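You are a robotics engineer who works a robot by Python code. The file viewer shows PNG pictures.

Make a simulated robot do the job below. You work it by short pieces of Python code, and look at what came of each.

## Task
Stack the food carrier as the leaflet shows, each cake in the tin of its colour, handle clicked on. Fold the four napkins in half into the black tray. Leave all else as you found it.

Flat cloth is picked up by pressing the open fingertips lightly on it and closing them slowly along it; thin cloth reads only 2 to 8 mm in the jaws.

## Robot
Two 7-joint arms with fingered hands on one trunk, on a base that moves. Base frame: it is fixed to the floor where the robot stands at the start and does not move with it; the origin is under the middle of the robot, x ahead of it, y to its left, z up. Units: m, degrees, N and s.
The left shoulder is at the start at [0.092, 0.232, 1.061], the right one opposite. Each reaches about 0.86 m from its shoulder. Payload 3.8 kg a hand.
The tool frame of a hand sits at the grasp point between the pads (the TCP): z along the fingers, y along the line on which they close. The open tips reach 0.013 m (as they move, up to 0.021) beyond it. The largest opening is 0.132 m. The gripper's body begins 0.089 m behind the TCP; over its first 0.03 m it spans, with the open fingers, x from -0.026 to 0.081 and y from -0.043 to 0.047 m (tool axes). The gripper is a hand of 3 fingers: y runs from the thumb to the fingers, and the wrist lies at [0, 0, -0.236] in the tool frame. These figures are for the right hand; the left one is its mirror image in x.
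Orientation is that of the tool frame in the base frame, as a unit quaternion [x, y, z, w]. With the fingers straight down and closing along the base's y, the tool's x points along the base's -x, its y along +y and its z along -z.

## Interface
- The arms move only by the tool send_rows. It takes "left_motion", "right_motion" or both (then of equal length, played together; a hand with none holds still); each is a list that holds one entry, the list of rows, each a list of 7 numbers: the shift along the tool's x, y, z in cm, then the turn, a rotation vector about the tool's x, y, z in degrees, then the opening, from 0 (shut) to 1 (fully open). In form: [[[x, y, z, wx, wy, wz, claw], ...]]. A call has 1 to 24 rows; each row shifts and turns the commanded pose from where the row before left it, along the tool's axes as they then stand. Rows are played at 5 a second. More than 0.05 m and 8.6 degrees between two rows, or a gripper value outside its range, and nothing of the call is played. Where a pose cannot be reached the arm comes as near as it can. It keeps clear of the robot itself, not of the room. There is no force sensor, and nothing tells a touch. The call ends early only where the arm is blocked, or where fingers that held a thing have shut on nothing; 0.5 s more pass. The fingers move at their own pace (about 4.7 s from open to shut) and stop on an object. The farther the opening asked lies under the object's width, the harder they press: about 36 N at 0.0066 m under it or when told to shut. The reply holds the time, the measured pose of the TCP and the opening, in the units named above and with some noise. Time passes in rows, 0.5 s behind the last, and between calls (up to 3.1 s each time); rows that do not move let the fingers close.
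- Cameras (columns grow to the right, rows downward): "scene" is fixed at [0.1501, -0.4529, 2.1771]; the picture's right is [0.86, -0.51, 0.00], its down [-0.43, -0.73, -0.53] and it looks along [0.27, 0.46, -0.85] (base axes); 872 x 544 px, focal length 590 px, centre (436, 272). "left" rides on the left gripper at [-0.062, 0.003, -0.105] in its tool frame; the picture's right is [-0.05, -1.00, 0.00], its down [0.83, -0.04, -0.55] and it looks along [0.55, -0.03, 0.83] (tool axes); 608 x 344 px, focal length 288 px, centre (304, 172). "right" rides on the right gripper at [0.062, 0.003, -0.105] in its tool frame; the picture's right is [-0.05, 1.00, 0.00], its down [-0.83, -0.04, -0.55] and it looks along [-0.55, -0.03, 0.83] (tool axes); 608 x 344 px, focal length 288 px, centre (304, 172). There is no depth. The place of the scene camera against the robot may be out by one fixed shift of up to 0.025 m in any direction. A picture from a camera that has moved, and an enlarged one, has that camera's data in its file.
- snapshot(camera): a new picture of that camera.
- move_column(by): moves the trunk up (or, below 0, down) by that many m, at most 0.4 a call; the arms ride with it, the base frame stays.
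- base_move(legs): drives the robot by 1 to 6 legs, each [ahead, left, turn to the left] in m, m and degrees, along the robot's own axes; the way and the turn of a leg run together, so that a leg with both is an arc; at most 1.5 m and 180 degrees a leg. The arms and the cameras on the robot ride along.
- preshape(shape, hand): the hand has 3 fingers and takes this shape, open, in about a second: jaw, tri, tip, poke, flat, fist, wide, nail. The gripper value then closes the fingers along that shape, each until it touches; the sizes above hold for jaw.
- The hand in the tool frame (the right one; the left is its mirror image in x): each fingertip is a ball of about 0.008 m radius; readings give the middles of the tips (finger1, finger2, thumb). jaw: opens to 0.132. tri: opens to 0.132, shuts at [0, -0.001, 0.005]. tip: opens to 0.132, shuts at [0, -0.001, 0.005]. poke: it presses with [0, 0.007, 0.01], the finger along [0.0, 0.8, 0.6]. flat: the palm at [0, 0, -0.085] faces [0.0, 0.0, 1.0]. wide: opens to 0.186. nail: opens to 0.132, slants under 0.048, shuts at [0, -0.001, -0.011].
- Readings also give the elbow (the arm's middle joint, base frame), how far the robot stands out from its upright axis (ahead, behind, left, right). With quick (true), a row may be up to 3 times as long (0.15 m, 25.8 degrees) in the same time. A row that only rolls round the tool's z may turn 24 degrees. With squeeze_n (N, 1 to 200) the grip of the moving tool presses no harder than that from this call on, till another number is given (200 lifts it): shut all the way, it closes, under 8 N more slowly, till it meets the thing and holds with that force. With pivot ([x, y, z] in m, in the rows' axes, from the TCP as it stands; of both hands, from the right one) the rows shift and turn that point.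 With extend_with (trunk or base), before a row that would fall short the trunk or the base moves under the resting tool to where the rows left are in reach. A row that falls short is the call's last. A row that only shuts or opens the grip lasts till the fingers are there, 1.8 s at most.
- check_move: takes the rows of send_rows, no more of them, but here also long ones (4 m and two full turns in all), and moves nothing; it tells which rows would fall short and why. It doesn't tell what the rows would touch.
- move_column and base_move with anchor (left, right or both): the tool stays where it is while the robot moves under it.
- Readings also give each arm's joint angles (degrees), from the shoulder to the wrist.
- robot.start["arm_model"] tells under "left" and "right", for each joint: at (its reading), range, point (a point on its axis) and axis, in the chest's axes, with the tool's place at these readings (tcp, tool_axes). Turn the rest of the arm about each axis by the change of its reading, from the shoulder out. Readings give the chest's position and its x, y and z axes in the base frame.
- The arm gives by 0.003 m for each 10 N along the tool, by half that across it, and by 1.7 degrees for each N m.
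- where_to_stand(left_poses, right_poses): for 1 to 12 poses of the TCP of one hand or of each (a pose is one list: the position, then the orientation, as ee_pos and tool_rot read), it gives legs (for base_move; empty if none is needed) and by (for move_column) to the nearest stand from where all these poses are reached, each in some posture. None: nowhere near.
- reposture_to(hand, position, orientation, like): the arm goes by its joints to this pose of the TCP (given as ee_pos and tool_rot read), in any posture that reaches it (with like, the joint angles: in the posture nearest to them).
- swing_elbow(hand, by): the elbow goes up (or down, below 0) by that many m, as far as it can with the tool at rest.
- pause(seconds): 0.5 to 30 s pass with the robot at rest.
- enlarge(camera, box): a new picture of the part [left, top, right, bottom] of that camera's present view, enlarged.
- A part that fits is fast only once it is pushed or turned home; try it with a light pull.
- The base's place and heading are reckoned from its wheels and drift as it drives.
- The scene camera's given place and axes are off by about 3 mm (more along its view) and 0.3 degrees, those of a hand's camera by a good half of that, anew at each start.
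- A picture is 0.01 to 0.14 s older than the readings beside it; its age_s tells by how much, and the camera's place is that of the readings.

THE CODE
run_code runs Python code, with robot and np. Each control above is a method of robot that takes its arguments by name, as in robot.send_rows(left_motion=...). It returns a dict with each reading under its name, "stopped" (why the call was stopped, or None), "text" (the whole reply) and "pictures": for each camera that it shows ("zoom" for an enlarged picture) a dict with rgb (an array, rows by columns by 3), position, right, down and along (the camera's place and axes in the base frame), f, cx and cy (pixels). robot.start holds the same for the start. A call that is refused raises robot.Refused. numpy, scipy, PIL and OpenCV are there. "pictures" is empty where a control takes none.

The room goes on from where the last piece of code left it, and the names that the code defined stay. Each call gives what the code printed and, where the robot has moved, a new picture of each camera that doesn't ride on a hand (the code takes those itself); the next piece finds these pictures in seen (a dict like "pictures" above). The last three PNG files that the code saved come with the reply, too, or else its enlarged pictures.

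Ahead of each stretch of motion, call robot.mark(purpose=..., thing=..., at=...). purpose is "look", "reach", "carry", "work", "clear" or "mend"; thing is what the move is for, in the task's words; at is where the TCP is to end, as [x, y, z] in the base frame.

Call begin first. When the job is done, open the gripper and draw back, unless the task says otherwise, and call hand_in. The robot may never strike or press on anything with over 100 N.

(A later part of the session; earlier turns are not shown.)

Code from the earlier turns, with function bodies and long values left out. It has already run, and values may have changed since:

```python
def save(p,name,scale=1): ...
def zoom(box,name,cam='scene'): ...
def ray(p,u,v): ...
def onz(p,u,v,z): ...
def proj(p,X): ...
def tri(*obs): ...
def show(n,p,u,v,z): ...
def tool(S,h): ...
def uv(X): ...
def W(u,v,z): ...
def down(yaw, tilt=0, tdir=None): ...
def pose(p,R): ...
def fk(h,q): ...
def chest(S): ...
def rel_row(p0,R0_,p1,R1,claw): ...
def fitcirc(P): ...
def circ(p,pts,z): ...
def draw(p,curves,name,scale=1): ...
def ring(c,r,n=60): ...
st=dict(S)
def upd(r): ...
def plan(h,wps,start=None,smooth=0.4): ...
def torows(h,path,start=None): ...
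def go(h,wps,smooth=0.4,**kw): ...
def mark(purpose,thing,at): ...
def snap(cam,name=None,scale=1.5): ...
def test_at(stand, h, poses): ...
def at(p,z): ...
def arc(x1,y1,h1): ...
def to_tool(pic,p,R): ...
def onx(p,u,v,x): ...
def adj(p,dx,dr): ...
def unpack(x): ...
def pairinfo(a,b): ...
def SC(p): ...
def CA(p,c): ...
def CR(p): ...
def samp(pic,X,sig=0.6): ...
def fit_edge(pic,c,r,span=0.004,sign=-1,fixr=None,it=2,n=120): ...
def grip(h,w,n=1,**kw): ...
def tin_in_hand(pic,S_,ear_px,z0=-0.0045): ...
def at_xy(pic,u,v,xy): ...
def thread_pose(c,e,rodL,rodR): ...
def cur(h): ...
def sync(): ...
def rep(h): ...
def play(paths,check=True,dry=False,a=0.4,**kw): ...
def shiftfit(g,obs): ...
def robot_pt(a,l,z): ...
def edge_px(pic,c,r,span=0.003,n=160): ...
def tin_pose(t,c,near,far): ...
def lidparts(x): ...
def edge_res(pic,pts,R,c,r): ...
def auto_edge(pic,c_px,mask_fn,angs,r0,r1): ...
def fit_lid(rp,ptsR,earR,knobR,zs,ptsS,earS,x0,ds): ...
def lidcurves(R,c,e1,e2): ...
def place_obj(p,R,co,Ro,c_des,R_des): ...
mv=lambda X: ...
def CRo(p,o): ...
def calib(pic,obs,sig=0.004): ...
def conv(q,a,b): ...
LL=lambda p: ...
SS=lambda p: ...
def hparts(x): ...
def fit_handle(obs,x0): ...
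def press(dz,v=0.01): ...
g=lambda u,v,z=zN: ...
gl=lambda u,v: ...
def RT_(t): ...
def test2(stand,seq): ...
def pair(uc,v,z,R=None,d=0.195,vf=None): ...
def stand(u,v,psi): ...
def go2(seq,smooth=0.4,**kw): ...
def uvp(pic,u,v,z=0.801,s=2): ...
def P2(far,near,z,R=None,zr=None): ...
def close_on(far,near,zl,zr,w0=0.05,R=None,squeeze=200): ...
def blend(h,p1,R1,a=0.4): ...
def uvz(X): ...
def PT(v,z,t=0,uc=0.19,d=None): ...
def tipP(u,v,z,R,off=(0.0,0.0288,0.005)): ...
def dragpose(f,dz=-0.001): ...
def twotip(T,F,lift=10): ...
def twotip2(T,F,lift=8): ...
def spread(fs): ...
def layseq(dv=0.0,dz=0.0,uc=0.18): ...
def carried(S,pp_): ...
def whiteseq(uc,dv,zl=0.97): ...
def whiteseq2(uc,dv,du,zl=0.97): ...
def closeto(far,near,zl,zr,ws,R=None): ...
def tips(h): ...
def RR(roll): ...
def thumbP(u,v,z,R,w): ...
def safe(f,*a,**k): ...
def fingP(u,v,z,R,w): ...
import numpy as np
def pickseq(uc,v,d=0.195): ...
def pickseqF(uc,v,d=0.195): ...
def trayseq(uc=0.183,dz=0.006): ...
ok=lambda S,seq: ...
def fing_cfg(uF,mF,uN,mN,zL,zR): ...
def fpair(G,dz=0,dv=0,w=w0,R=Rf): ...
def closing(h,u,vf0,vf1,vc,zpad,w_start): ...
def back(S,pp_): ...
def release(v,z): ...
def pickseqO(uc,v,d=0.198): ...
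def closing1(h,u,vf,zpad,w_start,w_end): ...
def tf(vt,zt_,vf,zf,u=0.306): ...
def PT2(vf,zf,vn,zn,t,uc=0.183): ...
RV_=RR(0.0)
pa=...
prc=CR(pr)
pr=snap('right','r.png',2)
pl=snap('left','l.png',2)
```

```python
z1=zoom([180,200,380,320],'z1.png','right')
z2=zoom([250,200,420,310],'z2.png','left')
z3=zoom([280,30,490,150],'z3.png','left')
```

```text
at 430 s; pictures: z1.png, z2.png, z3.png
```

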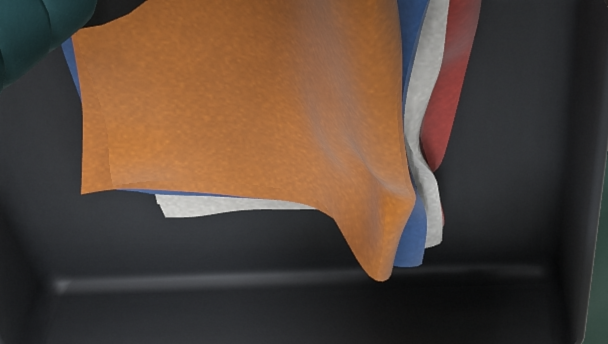

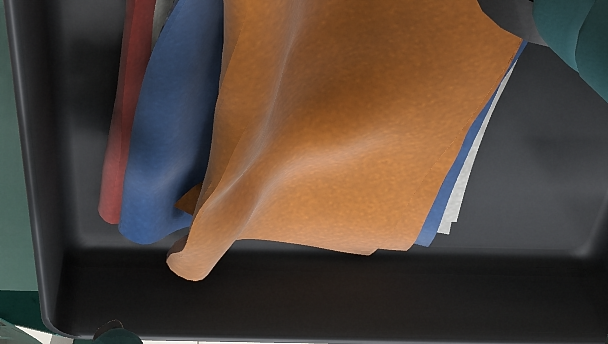

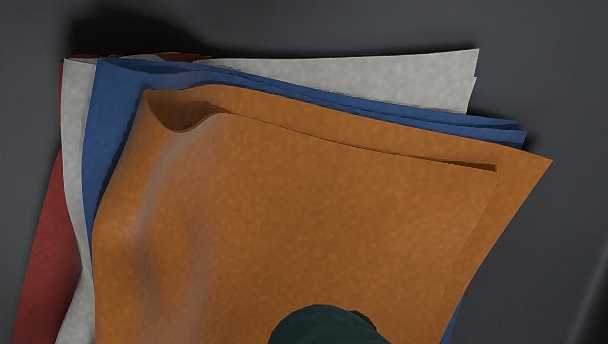

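```python
L=pl; Rr=CR(pr)
outl=[(943,172,0.812),(900,245,0.812),(866,303,0.812),(808,432,0.812),(770,490,0.812),(742,560,0.812),(640,552,0.815),(597,578,0.84),(583,565,0.838),(612,480,0.83),(620,350,0.828),(622,220,0.828),(660,125,0.83),(730,120,0.815),(850,145,0.813)]
P=np.array([uvp(L,x,y,z) for x,y,z in outl]); print(P.round(3))
A=0.5*abs(np.dot(P[:,0],np.roll(P[:,1],1))-np.dot(P[:,1],np.roll(P[:,0],1))); print('area',A, A/0.245**2)
# blue / white / red widths
for n,pts in dict(blue=[(925,153,.811),(628,102,.825),(560,553,.822),(752,555,.811)],white=[(892,95,.809),(603,100,.818)],red=[(545,540,.812),(570,270,.812)]).items():
    print(n,[np.round(uvp(L,*q),3) for q in pts])
```

```text
[[0.279 0.69 ]
 [0.248 0.697]
 [0.22  0.702]
 [0.143 0.709]
 [0.099 0.72 ]
 [0.036 0.724]
 [0.045 0.788]
 [0.055 0.815]
 [0.063 0.823]
 [0.122 0.81 ]
 [0.2   0.811]
 [0.259 0.814]
 [0.294 0.803]
 [0.294 0.777]
 [0.287 0.729]]
area 0.02566334971396389 0.4275443517528345
blue [array([0.285, 0.699]), array([0.3  , 0.814]), array([0.051, 0.836]), array([0.04 , 0.719])]
white [array([0.304, 0.718]), array([0.299, 0.823])]
red [array([0.05 , 0.846]), array([0.229, 0.834])]
at 430 s; pictures: none, as the robot has not moved
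```

```python
pL=W(0.25,0.93,1.05); pR=W(0.085,0.79,1.03)
mark('clear','napkins in the black tray',pR)
paths={'left':plan('left',[(pL,cur('left')[1],0.132,0.15)]),'right':plan('right',[(pR,cur('right')[1],0.186,0.15)])}
print({h:len(p) for h,p in paths.items()})
play(paths,dry=True)
```

```text
{'left': 8, 'right': 7}
8 rows ['every row is in reach']
at 430 s; pictures: scene
```

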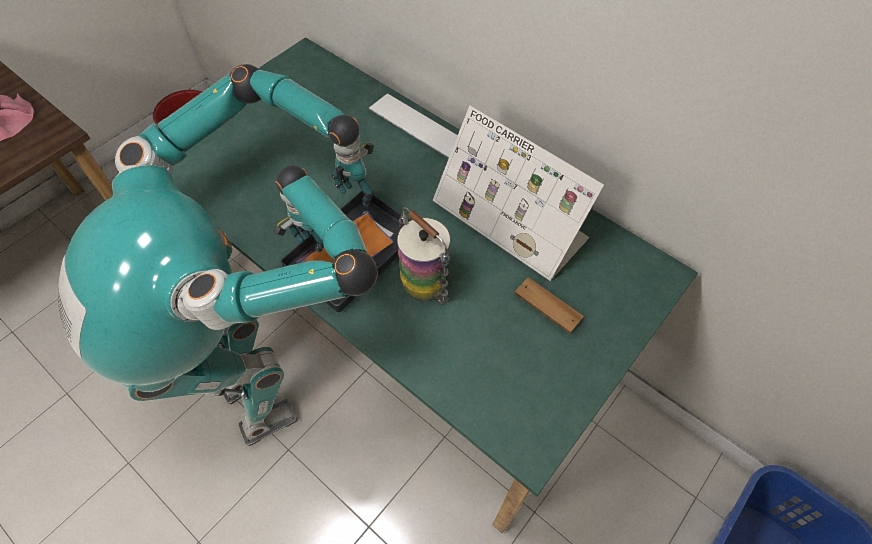

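```python
r=safe(play,paths)
print(st['left_width'],st['right_width'],tips('left'),tips('right'))
pr=snap('right','r.png',2)
pl=snap('left','l.png',2)
z=zoom([330,180,490,320],'z.png','scene')
```

```text
left [0.4229 0.6381 1.0501] uv [0.2501 0.9305] w 0.1313 q [145.6, 55.0, -80.5, 92.8, -60.2, 99.5, -2.0] elb [0.2939, 0.901, 1.222]
  err mm [-0.0281  0.5003  0.1   ] deg [ 0.03 -0.06 -0.14] rows 8
right [0.3131 0.4516 1.0298] uv [0.0851 0.7904] w 0.1859 q [142.2, 70.3, -69.7, 123.0, 126.6, -97.8, -17.6] elb [0.298, 0.1581, 1.2083]
  err mm [-0.0124  0.4554 -0.2   ] deg [0.07 0.01 0.09] rows 8
0.1313 0.1859 [array([0.2618, 1.0045, 1.0445]), array([0.2388, 1.0047, 1.045 ]), array([0.2504, 0.8553, 1.0468])] [array([0.0731, 0.8924, 1.0426]), array([0.0966, 0.8927, 1.0424]), array([0.0858, 0.6886, 1.0455])]
at 432 s; pictures: scene, r.png, l.png, z.png
```

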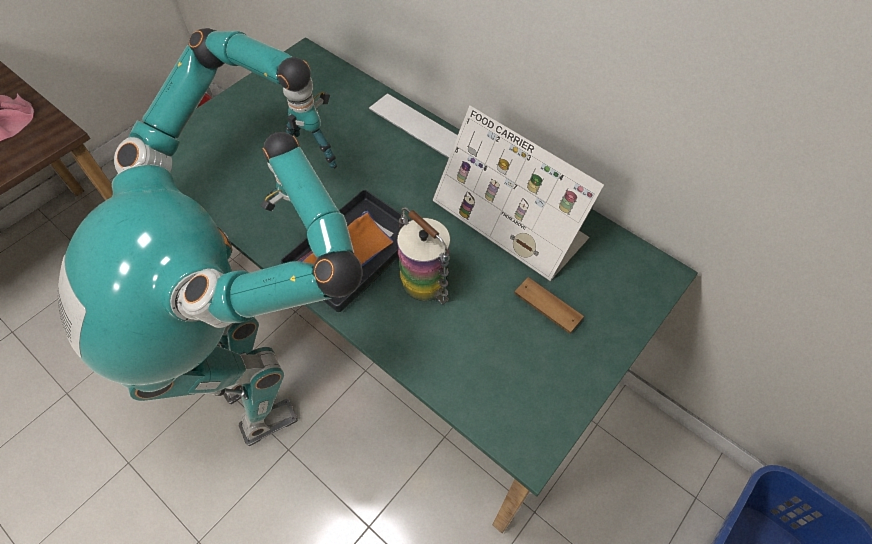

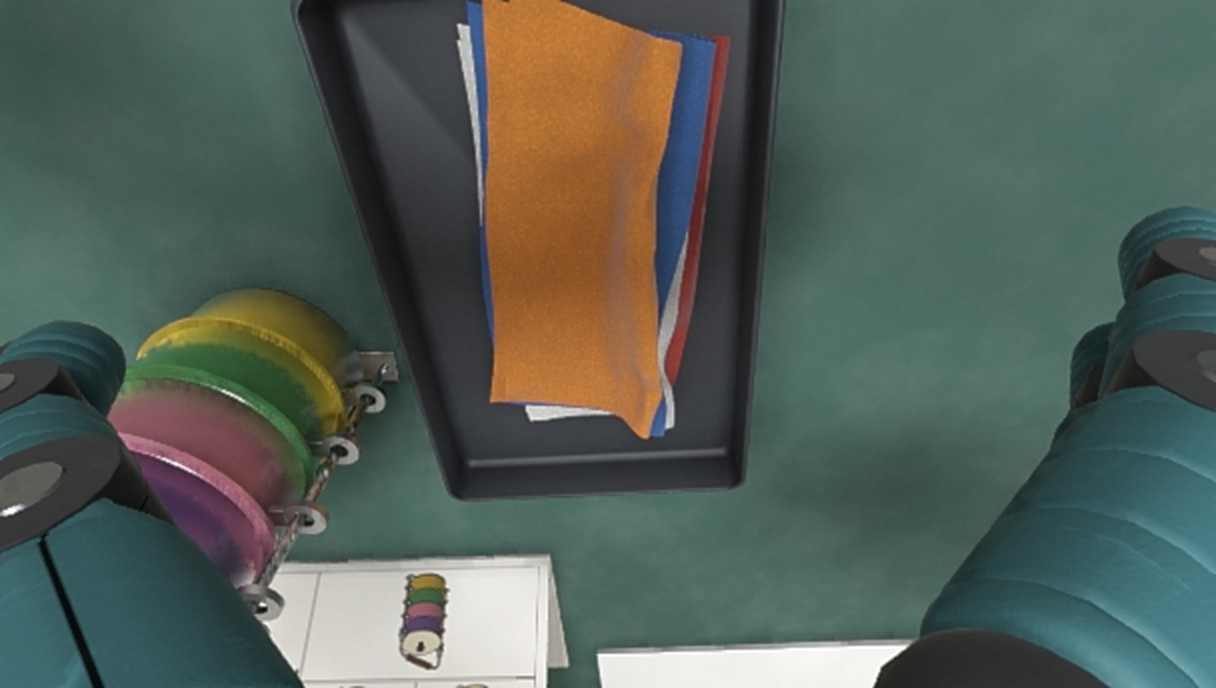

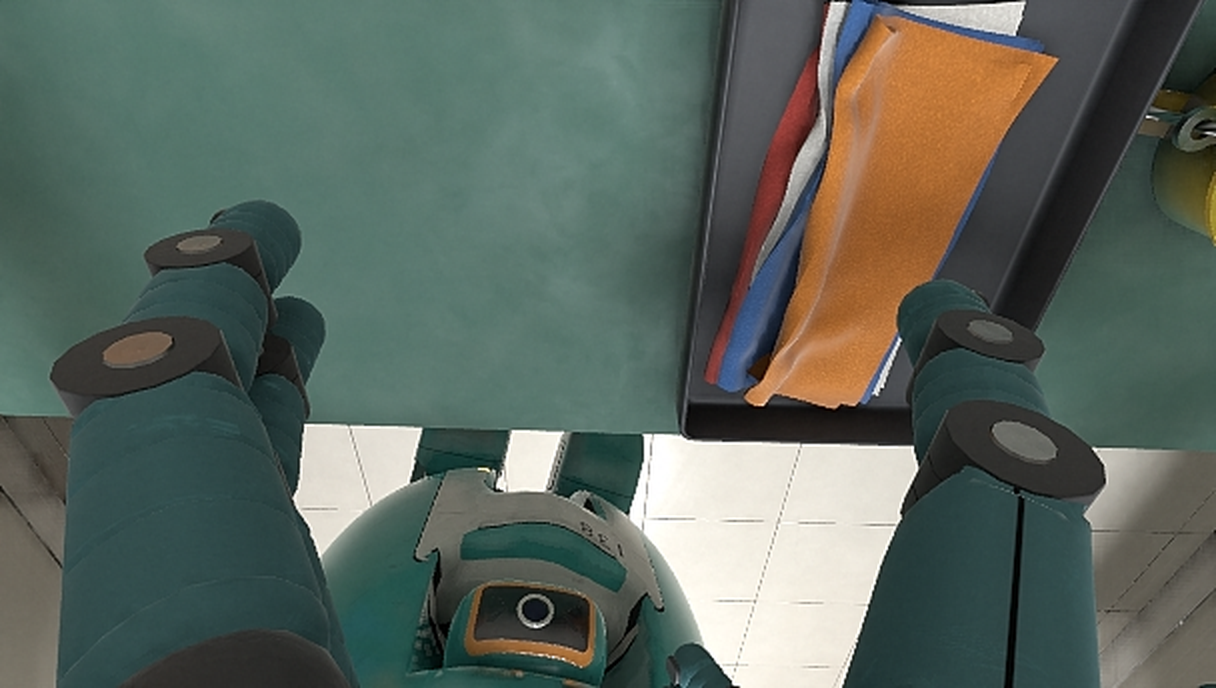

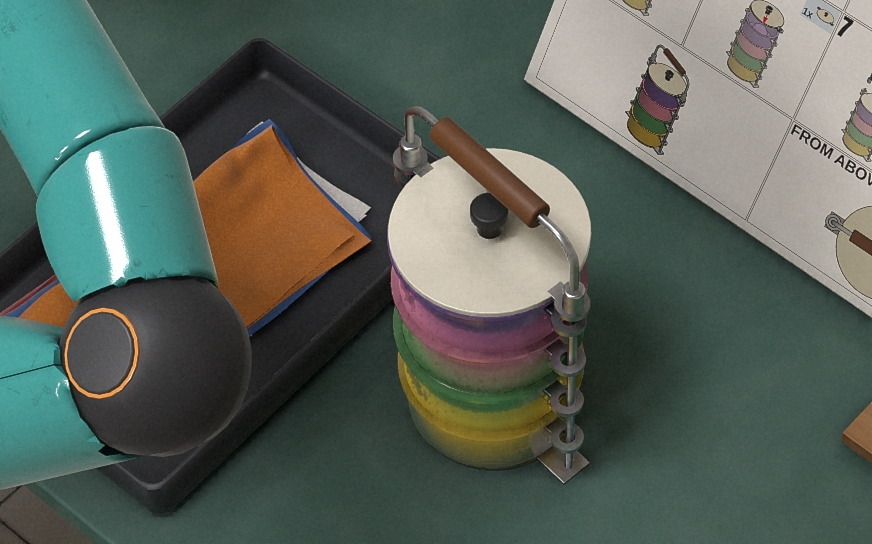

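```python
from PIL import Image
a=robot.start['pictures']['scene']['rgb']; b=snap('scene')['rgb']
Image.fromarray(np.vstack([a,b]).astype(np.uint8)).save('cmp.png')
```

```text
at 432 s; pictures: cmp.png
```

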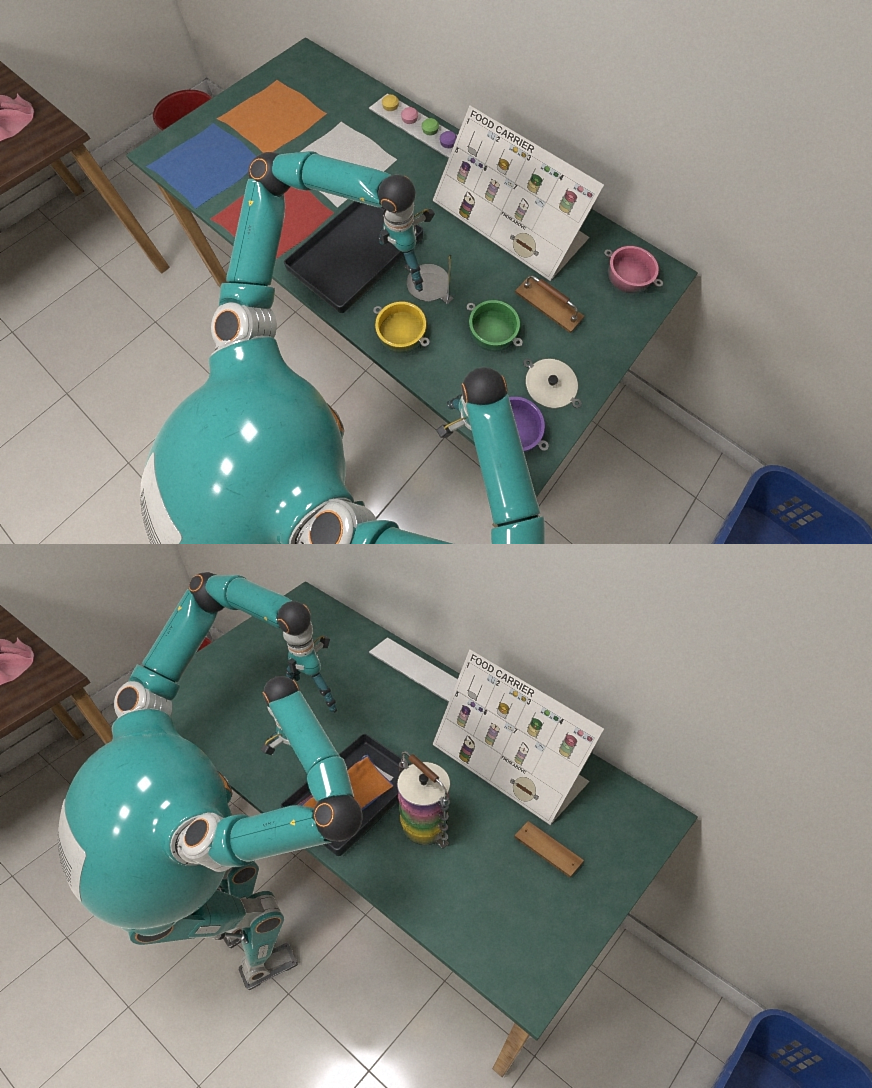

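Request:
hand_in()

```text
Handed in.
```

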